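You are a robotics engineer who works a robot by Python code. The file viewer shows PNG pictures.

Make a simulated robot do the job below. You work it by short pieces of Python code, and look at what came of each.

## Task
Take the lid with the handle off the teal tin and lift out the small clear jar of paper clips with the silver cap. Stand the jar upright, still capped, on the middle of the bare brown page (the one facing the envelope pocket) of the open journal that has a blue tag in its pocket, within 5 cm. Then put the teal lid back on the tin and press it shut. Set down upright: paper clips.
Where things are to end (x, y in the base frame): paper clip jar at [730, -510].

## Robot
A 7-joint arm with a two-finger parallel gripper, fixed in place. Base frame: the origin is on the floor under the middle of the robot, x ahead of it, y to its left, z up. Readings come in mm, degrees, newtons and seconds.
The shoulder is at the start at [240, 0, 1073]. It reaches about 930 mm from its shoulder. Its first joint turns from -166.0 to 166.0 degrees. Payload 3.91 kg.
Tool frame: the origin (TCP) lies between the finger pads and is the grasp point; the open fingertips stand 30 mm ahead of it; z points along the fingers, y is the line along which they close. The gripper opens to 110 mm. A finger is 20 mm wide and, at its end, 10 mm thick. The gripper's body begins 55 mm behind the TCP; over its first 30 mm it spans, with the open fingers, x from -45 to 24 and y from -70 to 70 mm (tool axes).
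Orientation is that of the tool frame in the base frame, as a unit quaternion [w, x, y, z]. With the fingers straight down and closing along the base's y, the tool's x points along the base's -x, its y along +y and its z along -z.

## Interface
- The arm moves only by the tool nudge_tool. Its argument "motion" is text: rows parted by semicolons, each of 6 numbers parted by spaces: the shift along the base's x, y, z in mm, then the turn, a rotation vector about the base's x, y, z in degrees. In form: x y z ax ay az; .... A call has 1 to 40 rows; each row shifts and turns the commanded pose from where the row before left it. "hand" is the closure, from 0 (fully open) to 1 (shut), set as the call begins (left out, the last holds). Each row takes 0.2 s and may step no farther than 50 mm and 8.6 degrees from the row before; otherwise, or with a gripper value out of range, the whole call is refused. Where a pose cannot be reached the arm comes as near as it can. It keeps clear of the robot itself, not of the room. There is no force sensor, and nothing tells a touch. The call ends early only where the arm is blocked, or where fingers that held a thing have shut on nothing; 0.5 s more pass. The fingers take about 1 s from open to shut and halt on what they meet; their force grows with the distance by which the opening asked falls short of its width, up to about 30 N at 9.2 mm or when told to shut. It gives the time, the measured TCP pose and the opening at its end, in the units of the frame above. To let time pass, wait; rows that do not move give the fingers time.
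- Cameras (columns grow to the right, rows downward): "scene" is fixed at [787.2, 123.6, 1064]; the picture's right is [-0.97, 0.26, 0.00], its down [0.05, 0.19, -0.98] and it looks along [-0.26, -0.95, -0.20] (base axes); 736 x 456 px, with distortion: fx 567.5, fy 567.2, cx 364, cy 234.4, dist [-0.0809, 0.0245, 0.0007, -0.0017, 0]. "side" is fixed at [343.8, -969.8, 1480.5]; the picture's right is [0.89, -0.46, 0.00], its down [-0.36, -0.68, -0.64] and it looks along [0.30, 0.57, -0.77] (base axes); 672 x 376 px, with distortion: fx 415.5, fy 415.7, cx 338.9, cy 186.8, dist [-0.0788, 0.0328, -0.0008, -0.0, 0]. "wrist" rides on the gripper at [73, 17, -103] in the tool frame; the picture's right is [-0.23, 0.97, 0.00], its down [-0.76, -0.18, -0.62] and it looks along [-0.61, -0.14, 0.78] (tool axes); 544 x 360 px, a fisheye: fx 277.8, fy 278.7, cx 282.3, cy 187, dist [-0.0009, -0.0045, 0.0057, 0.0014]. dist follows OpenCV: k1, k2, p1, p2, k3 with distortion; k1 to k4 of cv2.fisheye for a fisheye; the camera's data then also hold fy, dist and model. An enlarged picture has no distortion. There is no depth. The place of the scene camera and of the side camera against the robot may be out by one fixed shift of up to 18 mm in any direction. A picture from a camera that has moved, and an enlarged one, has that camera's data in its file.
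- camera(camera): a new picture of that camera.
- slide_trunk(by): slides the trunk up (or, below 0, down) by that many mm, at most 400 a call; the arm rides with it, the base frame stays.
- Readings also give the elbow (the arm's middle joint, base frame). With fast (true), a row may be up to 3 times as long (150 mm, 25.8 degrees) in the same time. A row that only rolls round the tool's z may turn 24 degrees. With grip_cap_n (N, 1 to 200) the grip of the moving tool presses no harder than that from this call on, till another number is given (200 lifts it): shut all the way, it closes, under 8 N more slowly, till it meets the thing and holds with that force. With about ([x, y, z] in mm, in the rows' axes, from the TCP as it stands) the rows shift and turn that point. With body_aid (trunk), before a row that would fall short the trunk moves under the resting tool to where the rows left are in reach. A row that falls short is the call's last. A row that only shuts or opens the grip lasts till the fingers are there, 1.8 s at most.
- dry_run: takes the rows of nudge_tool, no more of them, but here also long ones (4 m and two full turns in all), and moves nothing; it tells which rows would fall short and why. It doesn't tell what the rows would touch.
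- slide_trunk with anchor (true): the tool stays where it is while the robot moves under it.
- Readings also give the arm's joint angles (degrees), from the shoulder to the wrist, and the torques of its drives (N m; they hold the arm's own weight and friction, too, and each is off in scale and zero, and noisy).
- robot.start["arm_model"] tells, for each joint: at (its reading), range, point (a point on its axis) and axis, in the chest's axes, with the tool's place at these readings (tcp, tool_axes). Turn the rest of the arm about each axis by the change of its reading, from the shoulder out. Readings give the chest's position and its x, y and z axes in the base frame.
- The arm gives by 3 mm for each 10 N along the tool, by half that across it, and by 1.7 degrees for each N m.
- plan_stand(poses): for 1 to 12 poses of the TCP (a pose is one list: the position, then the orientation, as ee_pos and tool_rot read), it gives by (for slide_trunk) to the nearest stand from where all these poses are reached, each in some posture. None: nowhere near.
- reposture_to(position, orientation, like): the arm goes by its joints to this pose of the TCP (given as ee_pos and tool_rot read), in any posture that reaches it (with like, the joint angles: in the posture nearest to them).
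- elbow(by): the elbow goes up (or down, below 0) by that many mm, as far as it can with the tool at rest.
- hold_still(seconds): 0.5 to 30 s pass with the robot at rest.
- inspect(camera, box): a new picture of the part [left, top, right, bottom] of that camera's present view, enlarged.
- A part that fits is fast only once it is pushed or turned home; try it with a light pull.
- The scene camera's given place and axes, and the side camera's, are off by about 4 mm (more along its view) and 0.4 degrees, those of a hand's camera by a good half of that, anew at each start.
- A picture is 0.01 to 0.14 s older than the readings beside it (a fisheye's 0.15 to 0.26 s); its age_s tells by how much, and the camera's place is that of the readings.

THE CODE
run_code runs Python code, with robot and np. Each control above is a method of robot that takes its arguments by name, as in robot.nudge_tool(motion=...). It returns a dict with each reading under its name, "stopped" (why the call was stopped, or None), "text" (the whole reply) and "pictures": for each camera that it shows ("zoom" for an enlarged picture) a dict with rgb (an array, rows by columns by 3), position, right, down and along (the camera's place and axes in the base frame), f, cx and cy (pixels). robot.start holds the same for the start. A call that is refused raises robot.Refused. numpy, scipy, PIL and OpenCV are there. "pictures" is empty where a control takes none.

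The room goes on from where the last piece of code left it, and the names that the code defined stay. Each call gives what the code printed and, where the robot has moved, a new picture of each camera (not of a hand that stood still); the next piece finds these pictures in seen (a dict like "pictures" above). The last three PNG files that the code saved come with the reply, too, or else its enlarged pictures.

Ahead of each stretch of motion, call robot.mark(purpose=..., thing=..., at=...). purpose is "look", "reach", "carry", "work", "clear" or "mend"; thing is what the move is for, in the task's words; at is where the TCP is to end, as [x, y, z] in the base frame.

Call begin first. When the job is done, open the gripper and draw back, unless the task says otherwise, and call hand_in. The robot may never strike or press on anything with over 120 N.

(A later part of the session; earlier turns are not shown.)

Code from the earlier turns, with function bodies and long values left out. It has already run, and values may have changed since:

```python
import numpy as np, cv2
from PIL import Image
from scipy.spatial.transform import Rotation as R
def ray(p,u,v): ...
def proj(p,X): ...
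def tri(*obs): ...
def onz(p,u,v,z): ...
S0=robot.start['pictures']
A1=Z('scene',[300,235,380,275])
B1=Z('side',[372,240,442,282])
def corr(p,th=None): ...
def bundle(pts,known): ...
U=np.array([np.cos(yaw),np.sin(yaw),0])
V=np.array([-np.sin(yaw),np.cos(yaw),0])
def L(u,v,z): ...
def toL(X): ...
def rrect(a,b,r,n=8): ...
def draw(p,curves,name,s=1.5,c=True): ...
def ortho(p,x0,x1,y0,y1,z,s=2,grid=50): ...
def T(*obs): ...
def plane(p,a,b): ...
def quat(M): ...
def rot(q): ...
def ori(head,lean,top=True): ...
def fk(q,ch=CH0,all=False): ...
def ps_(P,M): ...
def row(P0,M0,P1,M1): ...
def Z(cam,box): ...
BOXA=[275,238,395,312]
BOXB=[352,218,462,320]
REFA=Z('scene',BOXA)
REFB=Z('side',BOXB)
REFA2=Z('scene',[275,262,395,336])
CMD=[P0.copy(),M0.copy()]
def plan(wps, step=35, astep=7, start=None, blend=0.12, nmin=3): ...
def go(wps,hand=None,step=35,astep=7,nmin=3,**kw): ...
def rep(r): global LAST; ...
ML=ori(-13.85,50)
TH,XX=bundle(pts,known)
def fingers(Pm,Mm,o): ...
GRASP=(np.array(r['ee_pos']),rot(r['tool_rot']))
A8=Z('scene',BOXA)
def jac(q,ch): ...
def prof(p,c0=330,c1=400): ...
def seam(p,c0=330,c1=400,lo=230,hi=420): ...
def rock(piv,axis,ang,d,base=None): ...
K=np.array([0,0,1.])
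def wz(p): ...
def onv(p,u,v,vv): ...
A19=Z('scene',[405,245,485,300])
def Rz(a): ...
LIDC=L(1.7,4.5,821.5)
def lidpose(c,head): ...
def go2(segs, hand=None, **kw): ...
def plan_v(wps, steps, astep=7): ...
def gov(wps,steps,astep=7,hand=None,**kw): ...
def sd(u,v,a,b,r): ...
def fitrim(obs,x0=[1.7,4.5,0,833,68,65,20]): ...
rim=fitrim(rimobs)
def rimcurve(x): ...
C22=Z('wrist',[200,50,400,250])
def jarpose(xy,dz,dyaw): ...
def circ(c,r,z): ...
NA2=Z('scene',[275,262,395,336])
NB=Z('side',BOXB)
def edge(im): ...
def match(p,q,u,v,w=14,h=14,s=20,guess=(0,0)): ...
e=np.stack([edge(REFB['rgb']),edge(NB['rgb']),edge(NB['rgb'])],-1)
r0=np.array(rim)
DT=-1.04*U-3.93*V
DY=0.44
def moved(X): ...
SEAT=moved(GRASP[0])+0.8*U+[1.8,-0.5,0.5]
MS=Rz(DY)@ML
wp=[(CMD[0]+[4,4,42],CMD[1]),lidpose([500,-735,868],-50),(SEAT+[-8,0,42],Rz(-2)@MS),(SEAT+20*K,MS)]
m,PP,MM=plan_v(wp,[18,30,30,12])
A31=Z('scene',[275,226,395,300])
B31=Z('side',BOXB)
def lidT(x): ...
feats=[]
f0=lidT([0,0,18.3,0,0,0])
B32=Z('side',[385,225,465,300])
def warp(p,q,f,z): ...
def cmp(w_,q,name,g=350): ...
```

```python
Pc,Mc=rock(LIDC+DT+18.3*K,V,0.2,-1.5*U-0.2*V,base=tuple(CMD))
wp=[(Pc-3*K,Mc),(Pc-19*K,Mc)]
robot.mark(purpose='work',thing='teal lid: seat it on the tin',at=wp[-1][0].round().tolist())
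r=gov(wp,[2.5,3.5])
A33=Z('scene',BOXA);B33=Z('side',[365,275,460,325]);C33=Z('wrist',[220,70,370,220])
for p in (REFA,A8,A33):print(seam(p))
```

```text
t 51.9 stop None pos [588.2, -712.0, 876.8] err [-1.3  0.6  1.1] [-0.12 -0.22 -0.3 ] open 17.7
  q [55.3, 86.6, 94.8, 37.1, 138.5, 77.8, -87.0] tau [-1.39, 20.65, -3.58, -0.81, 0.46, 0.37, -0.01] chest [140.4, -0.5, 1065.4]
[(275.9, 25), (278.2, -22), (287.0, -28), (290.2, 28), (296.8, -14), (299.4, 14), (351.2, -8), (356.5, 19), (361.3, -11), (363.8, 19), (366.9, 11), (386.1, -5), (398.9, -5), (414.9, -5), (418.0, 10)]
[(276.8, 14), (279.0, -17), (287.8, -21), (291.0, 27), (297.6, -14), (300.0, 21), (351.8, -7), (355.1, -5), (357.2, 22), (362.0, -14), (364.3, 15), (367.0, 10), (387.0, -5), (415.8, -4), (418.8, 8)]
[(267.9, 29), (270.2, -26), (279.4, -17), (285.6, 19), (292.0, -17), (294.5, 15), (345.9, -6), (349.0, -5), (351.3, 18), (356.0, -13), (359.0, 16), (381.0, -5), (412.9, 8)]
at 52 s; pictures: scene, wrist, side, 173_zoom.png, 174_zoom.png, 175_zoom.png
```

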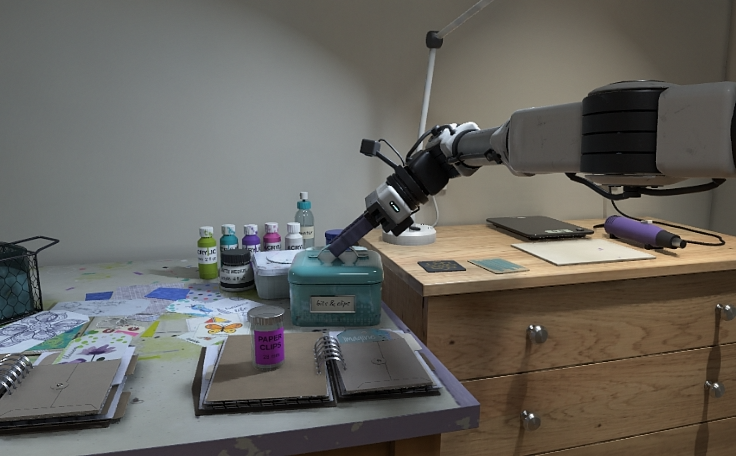

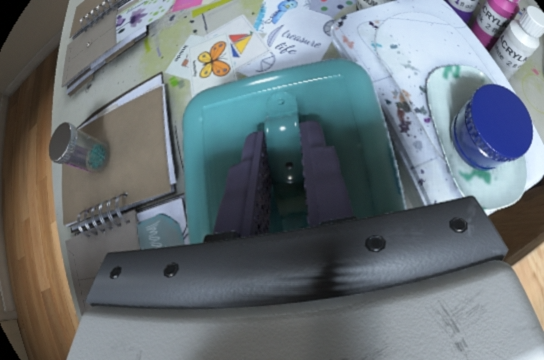

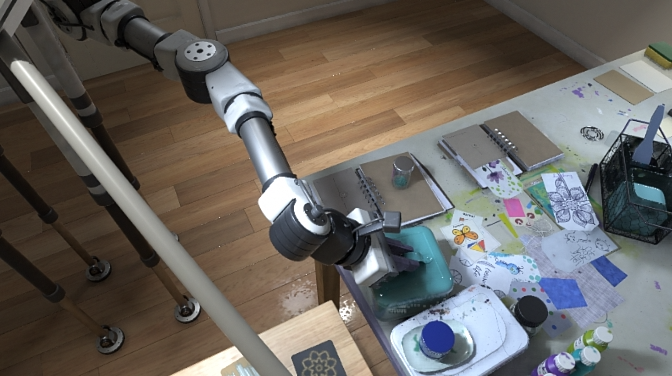

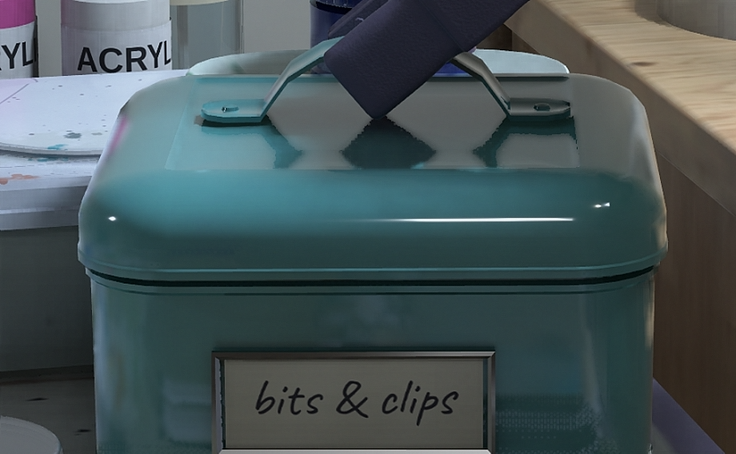

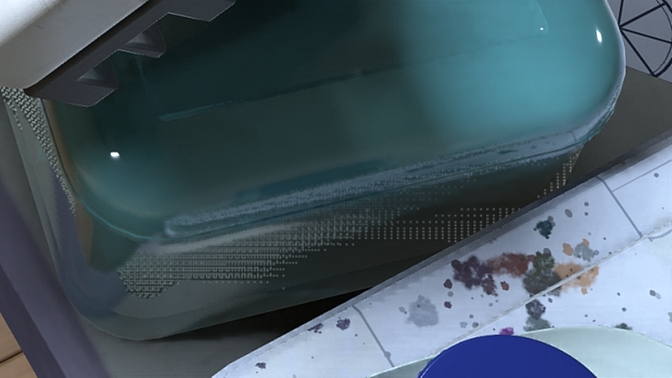

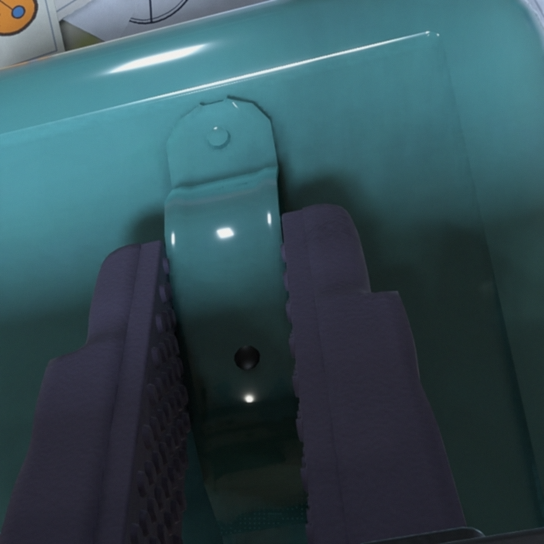

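```python
PSEAT=CMD[0].copy()
robot.mark(purpose='work',thing='teal lid: press it shut',at=(PSEAT-3*K).round().tolist())
r=go([(PSEAT-10*K+0.8*U,CMD[1])],step=3)
A34=Z('scene',BOXA);B34=Z('side',[365,275,460,325]);C34=Z('wrist',[220,70,370,220])
for c0 in (130,330,530):
    print(seam(A8,c0,c0+60,hi=360));print(seam(A34,c0+7,c0+67,hi=355))
```

```text
t 53.1 stop None pos [589.5, -711.4, 875.4] err [-0.8  1.4  9.7] [-0.18 -0.37 -0.21] open 17.7
  q [55.6, 86.4, 94.8, 36.4, 138.7, 77.4, -87.0] tau [-1.08, 11.09, -2.34, 0.55, -1.37, 0.03, -0.09] chest [138.5, 1.3, 1066.5]
[(276.9, 12), (279.5, -11), (287.9, -24), (291.3, 21), (297.6, -8), (300.2, 9)]
[(272.2, 16), (274.9, -21), (276.6, 4), (283.1, -27), (286.8, 21), (292.9, -10), (295.6, 9)]
[(229.7, -6), (276.8, 14), (279.0, -17), (287.8, -21), (291.0, 27), (297.6, -14), (300.0, 20), (351.8, -7), (355.1, -5), (357.2, 21)]
[(271.9, 32), (274.2, -34), (283.0, -28), (286.3, 21), (292.8, -14), (295.2, 15), (346.7, -6), (350.4, -5), (352.1, 20)]
[(275.8, 21), (278.2, -19), (286.9, -25), (290.2, 21), (296.7, -11), (299.3, 13)]
[(271.0, 21), (273.4, -18), (282.0, -28), (285.5, 19), (291.8, -14), (294.4, 12)]
at 53 s; pictures: scene, wrist, side, 178_zoom.png, 179_zoom.png, 180_zoom.png
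```

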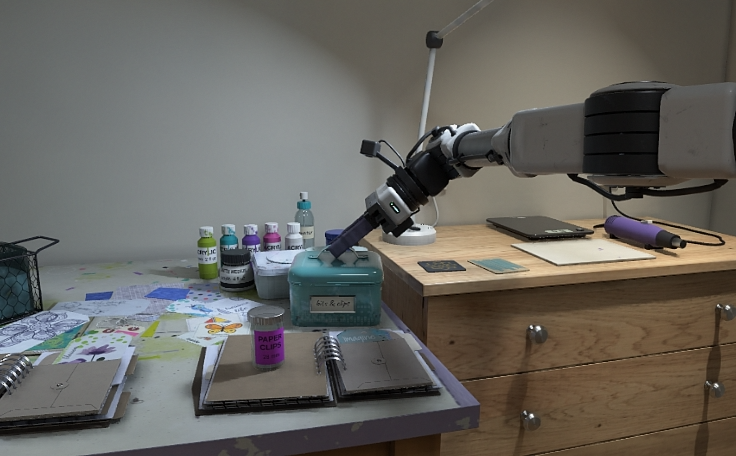

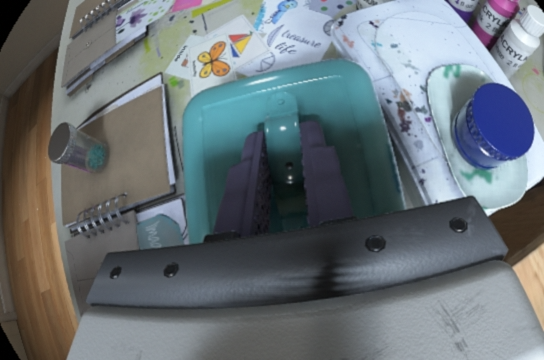

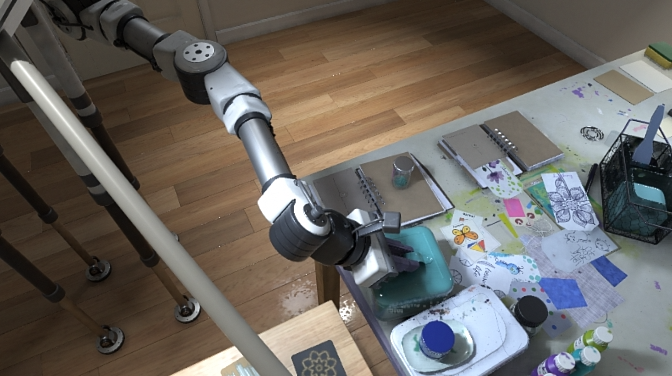

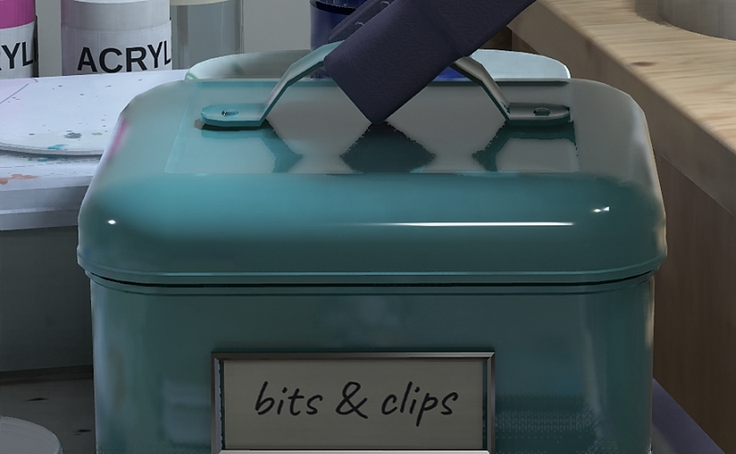

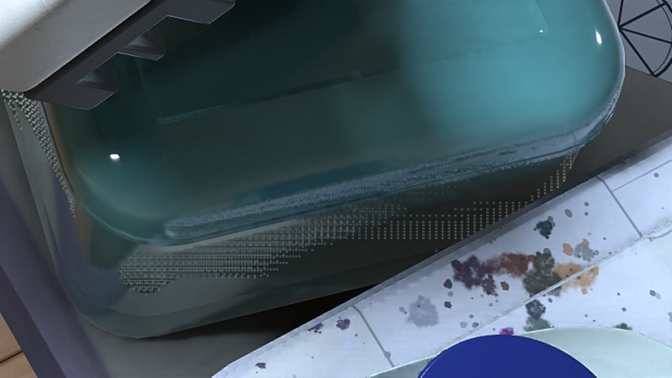

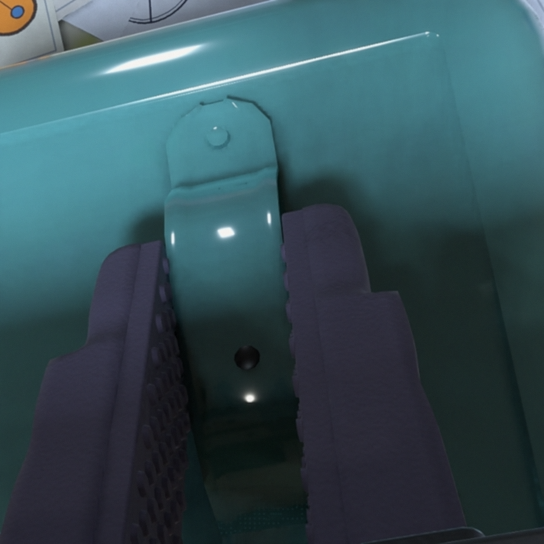

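```python
robot.mark(purpose='work',thing='teal lid: light pull to check the fit',at=(PSEAT+5*K).round().tolist())
r=go([(PSEAT+5*K,CMD[1])],step=4)
A35=Z('scene',BOXA);A36=Z('scene',[275,262,395,336])
for c0 in (130,330,530): print(seam(A35,c0+7,c0+67,hi=355))
```

```text
t 54.6 stop None pos [588.6, -711.4, 880.7] err [-0.9  1.2 -0. ] [ 0.09  0.22 -0.12] open 17.7
  q [55.3, 86.9, 94.5, 37.1, 138.1, 78.1, -86.7] tau [-1.52, 25.61, -4.42, -0.13, 1.45, -0.06, 0.05] chest [140.2, -0.4, 1065.7]
[(258.9, 17), (261.3, -17), (269.9, -25), (273.2, 24), (279.6, -7), (282.2, 8)]
[(256.1, 23), (258.8, -22), (260.5, 4), (267.3, -23), (270.9, 22), (277.4, -14), (280.0, 14), (331.6, -7), (336.8, 17), (341.4, -13), (344.1, 15), (347.0, 7)]
[(253.2, 20), (255.8, -21), (264.3, -22), (267.8, 21), (274.1, -12), (276.9, 12)]
at 55 s; pictures: scene, wrist, side, 183_zoom.png, 184_zoom.png
```

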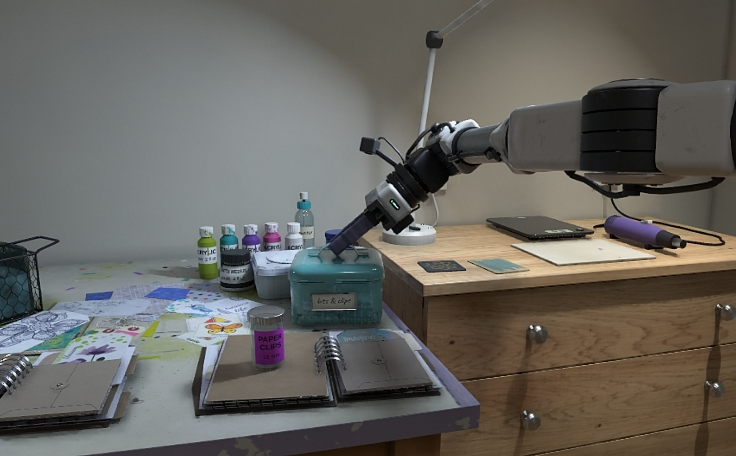

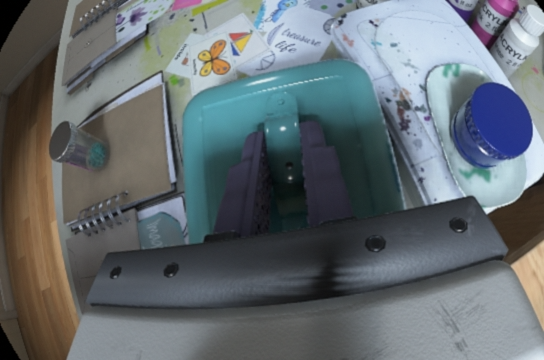

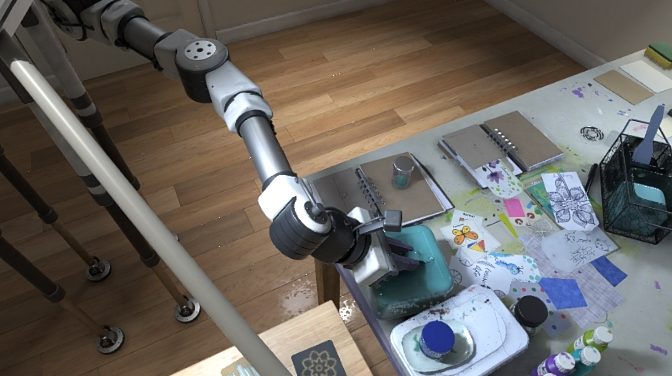

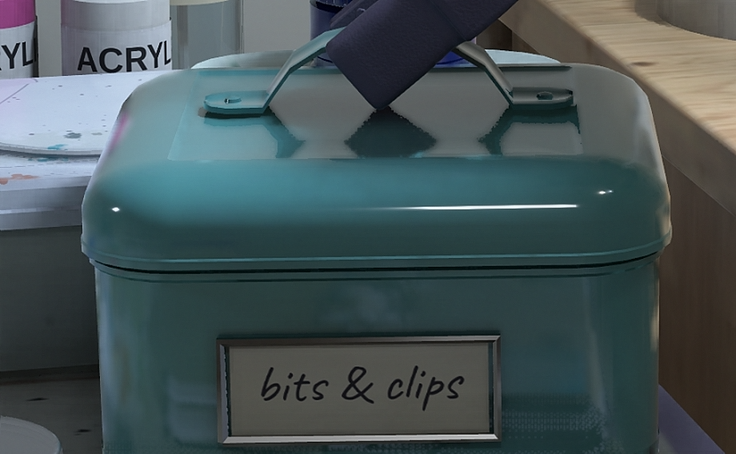

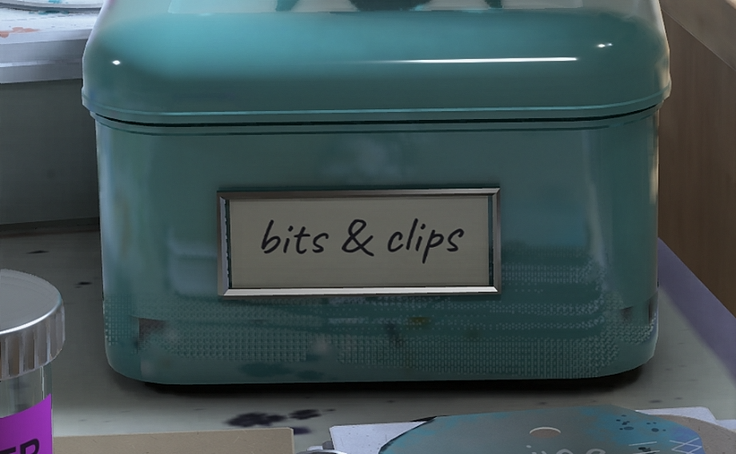

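```python
robot.mark(purpose='carry',thing='shut teal tin: set it down',at=PSEAT.round().tolist())
r=go([(PSEAT-0.3*K,CMD[1])],step=3)
END=(np.array([535,-625,990.]),ori(-25,42))
robot.mark(purpose='clear',thing='teal lid',at=END[0].tolist())
r=robot.nudge_tool(motion='0 0 0 0 0 0',hand=0.5);rep(r)
assert r['opening']>45
r=gov([(CMD[0]-18*U+45*K,CMD[1]),END],[22,32],hand=0.0)
A37=Z('scene',BOXA)
for c0 in (130,330,530): print(seam(REFA,c0,c0+60,hi=360));print(seam(A37,c0+7,c0+67,hi=358))
A38=Z('scene',[190,225,540,420]);B38=Z('side',[280,140,490,376]);B39=Z('side',[350,125,470,230])
```

```text
t 55.6 stop None pos [588.7, -712.0, 875.8] err [-0.8  0.6  0.4] [-0.21 -0.21 -0.1 ] open 17.7
  q [55.4, 86.6, 94.7, 36.8, 138.4, 77.7, -87.1] tau [-1.07, 23.0, -4.44, -1.17, 0.99, -0.14, 0.15] chest [140.1, -0.2, 1065.9]
t 56.6 stop None pos [589.0, -711.9, 874.8] err [-0.5  0.7 -0.6] [-0.21 -0.21 -0.1 ] open 54.7
  q [55.4, 86.5, 94.8, 36.7, 138.5, 77.6, -87.2] tau [-1.5, 23.34, -4.14, -0.53, 0.92, 0.04, 0.07] chest [140.1, -0.3, 1065.8]
t 58.8 stop None pos [535.1, -624.9, 990.5] err [0.1 0.1 0.5] [ 0.11 -0.17 -0.18] open 109.9
  q [32.9, 96.0, 85.6, 80.2, 127.0, 93.0, -85.2] tau [-1.22, 19.68, -8.05, -0.84, 0.87, 0.03, 0.03] chest [140.1, -0.4, 1065.8]
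[(276.0, 12), (278.6, -10), (287.1, -26), (290.5, 21), (296.8, -8), (299.4, 7)]
[(271.9, 8), (274.6, -7), (283.0, -28), (286.5, 17), (292.7, -8), (295.4, 8)]
[(275.9, 25), (278.2, -22), (287.0, -27), (290.2, 27), (296.9, -14), (299.4, 14), (351.2, -7), (356.5, 17)]
[(271.5, 7), (274.0, -10), (282.5, -23), (286.1, 24), (292.7, -13), (295.0, 20), (346.5, -6), (351.9, 21), (356.6, -11)]
[(275.1, 31), (277.9, -27), (286.4, -24), (289.9, 25), (296.3, -7), (298.9, 10)]
[(270.4, 18), (273.0, -23), (281.5, -23), (285.0, 25), (291.6, -12), (294.1, 16)]
at 59 s; pictures: scene, wrist, side, 190_zoom.png, 191_zoom.png, 192_zoom.png
```

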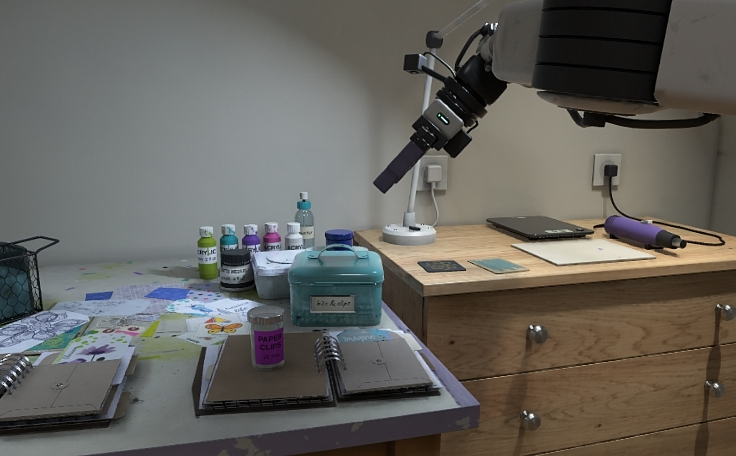

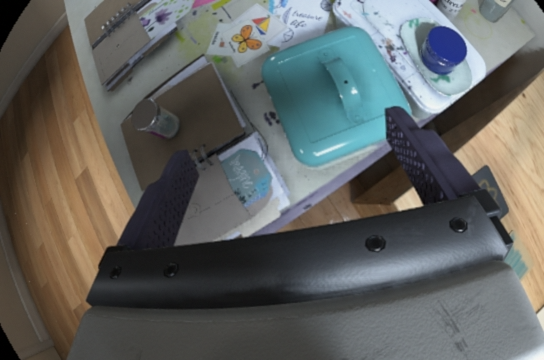

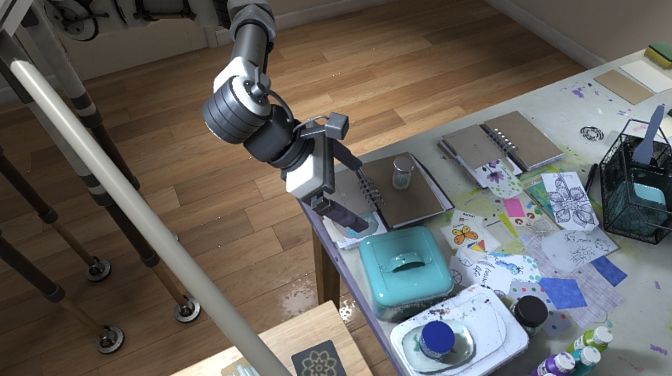

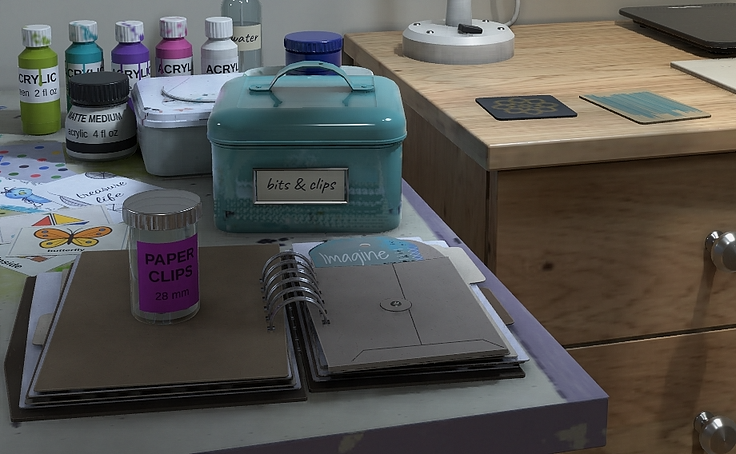

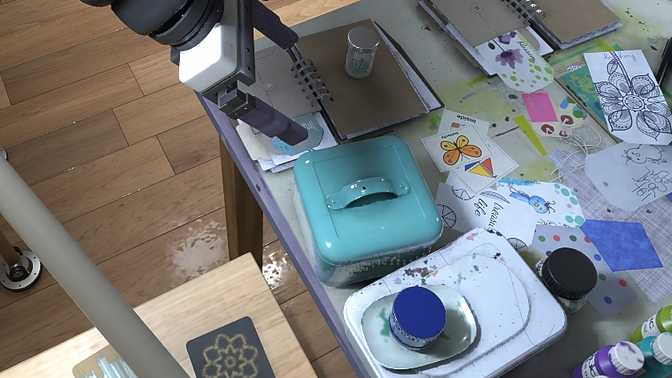

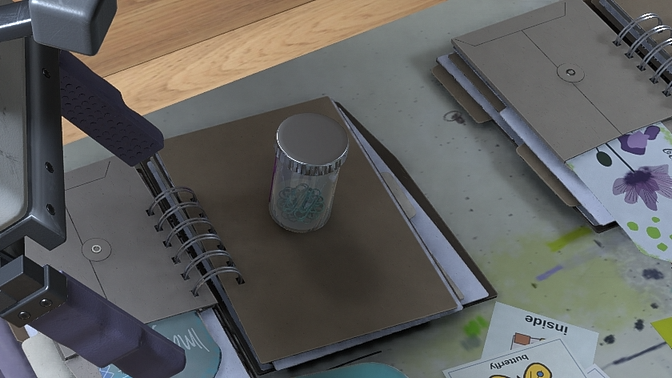

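```python
print('jar cap',T((A38,161,201),(B39,312.5,138)))
print('page middle',np.mean([XX[k] for k in XX if k.startswith('pg_')],0).round(1))
A40=Z('scene',[405,245,485,300]);print('stencil shift px',match(A19,A40,235,215),match(A19,A40,560,132))
NA3=Z('scene',[275,262,395,336]);d,_=match(REFA2,NA3,345,262);X0=onv(REFA2,345,262,71);print('tin shift',toL(onz(corr(NA3),345+d[0],262+d[1],X0[2]))-X0)
ims=[np.hstack([cv2.resize(np.ascontiguousarray(P[c]['rgb']),(736,430)) for P in (S0,seen)]) for c in('scene','side')]
Image.fromarray(np.vstack(ims)).save('a.png')
```

```text
jar cap (array([ 731.9, -511.3,  835.5]), [0.3, 0.3])
page middle [ 726.8 -517.1  769.9]
stencil shift px (array([0.01499571, 0.00329496]), np.float32(0.9995583)) (array([0.00643243, 0.00309082]), np.float32(0.9997172))
tin shift [-2.  -3.6  0. ]
at 59 s; pictures: a.png
```

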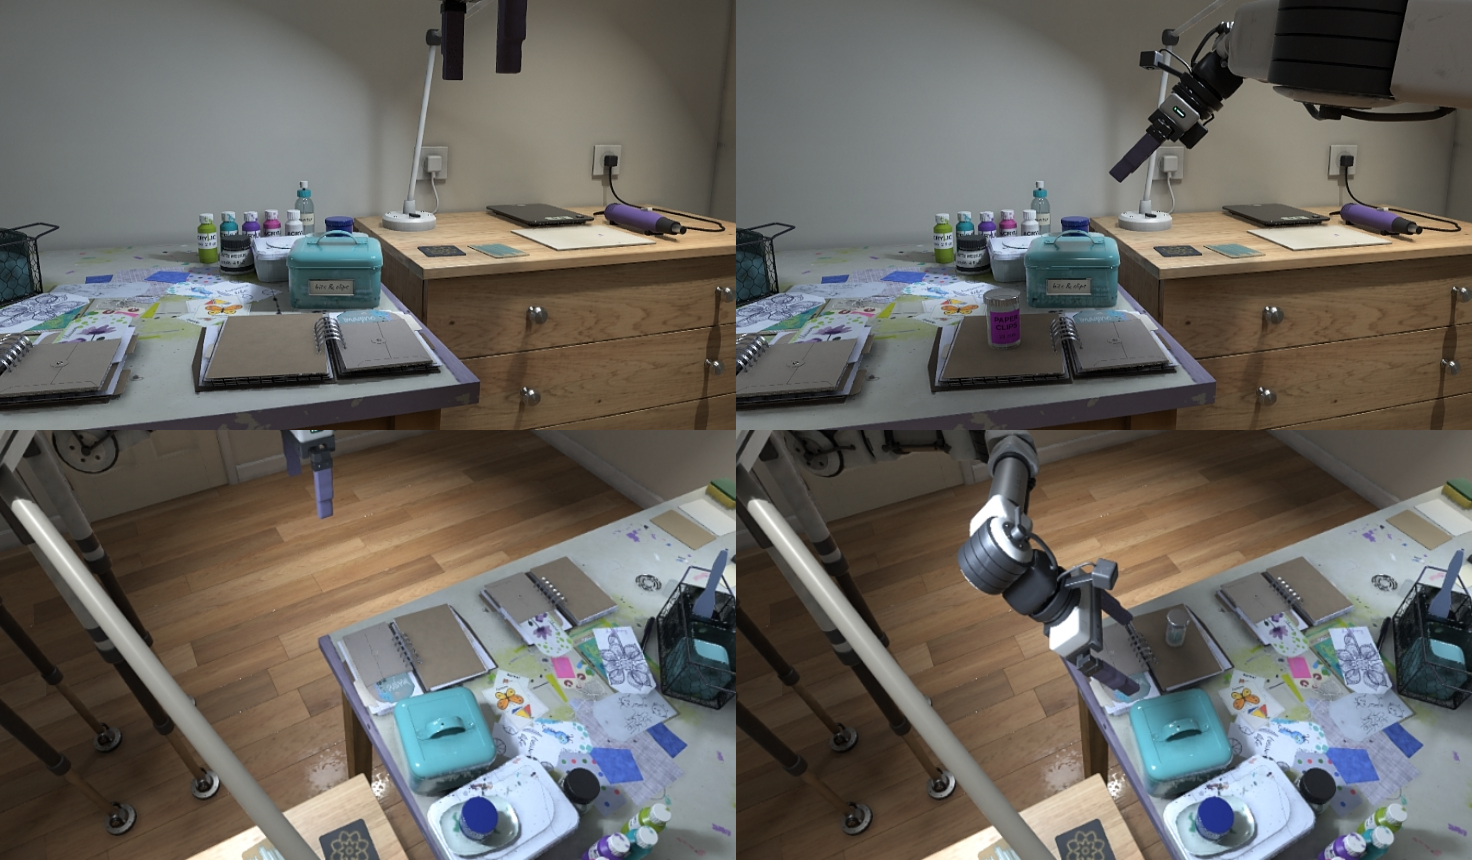

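Request:
hand_in()

```text
Handed in.
```

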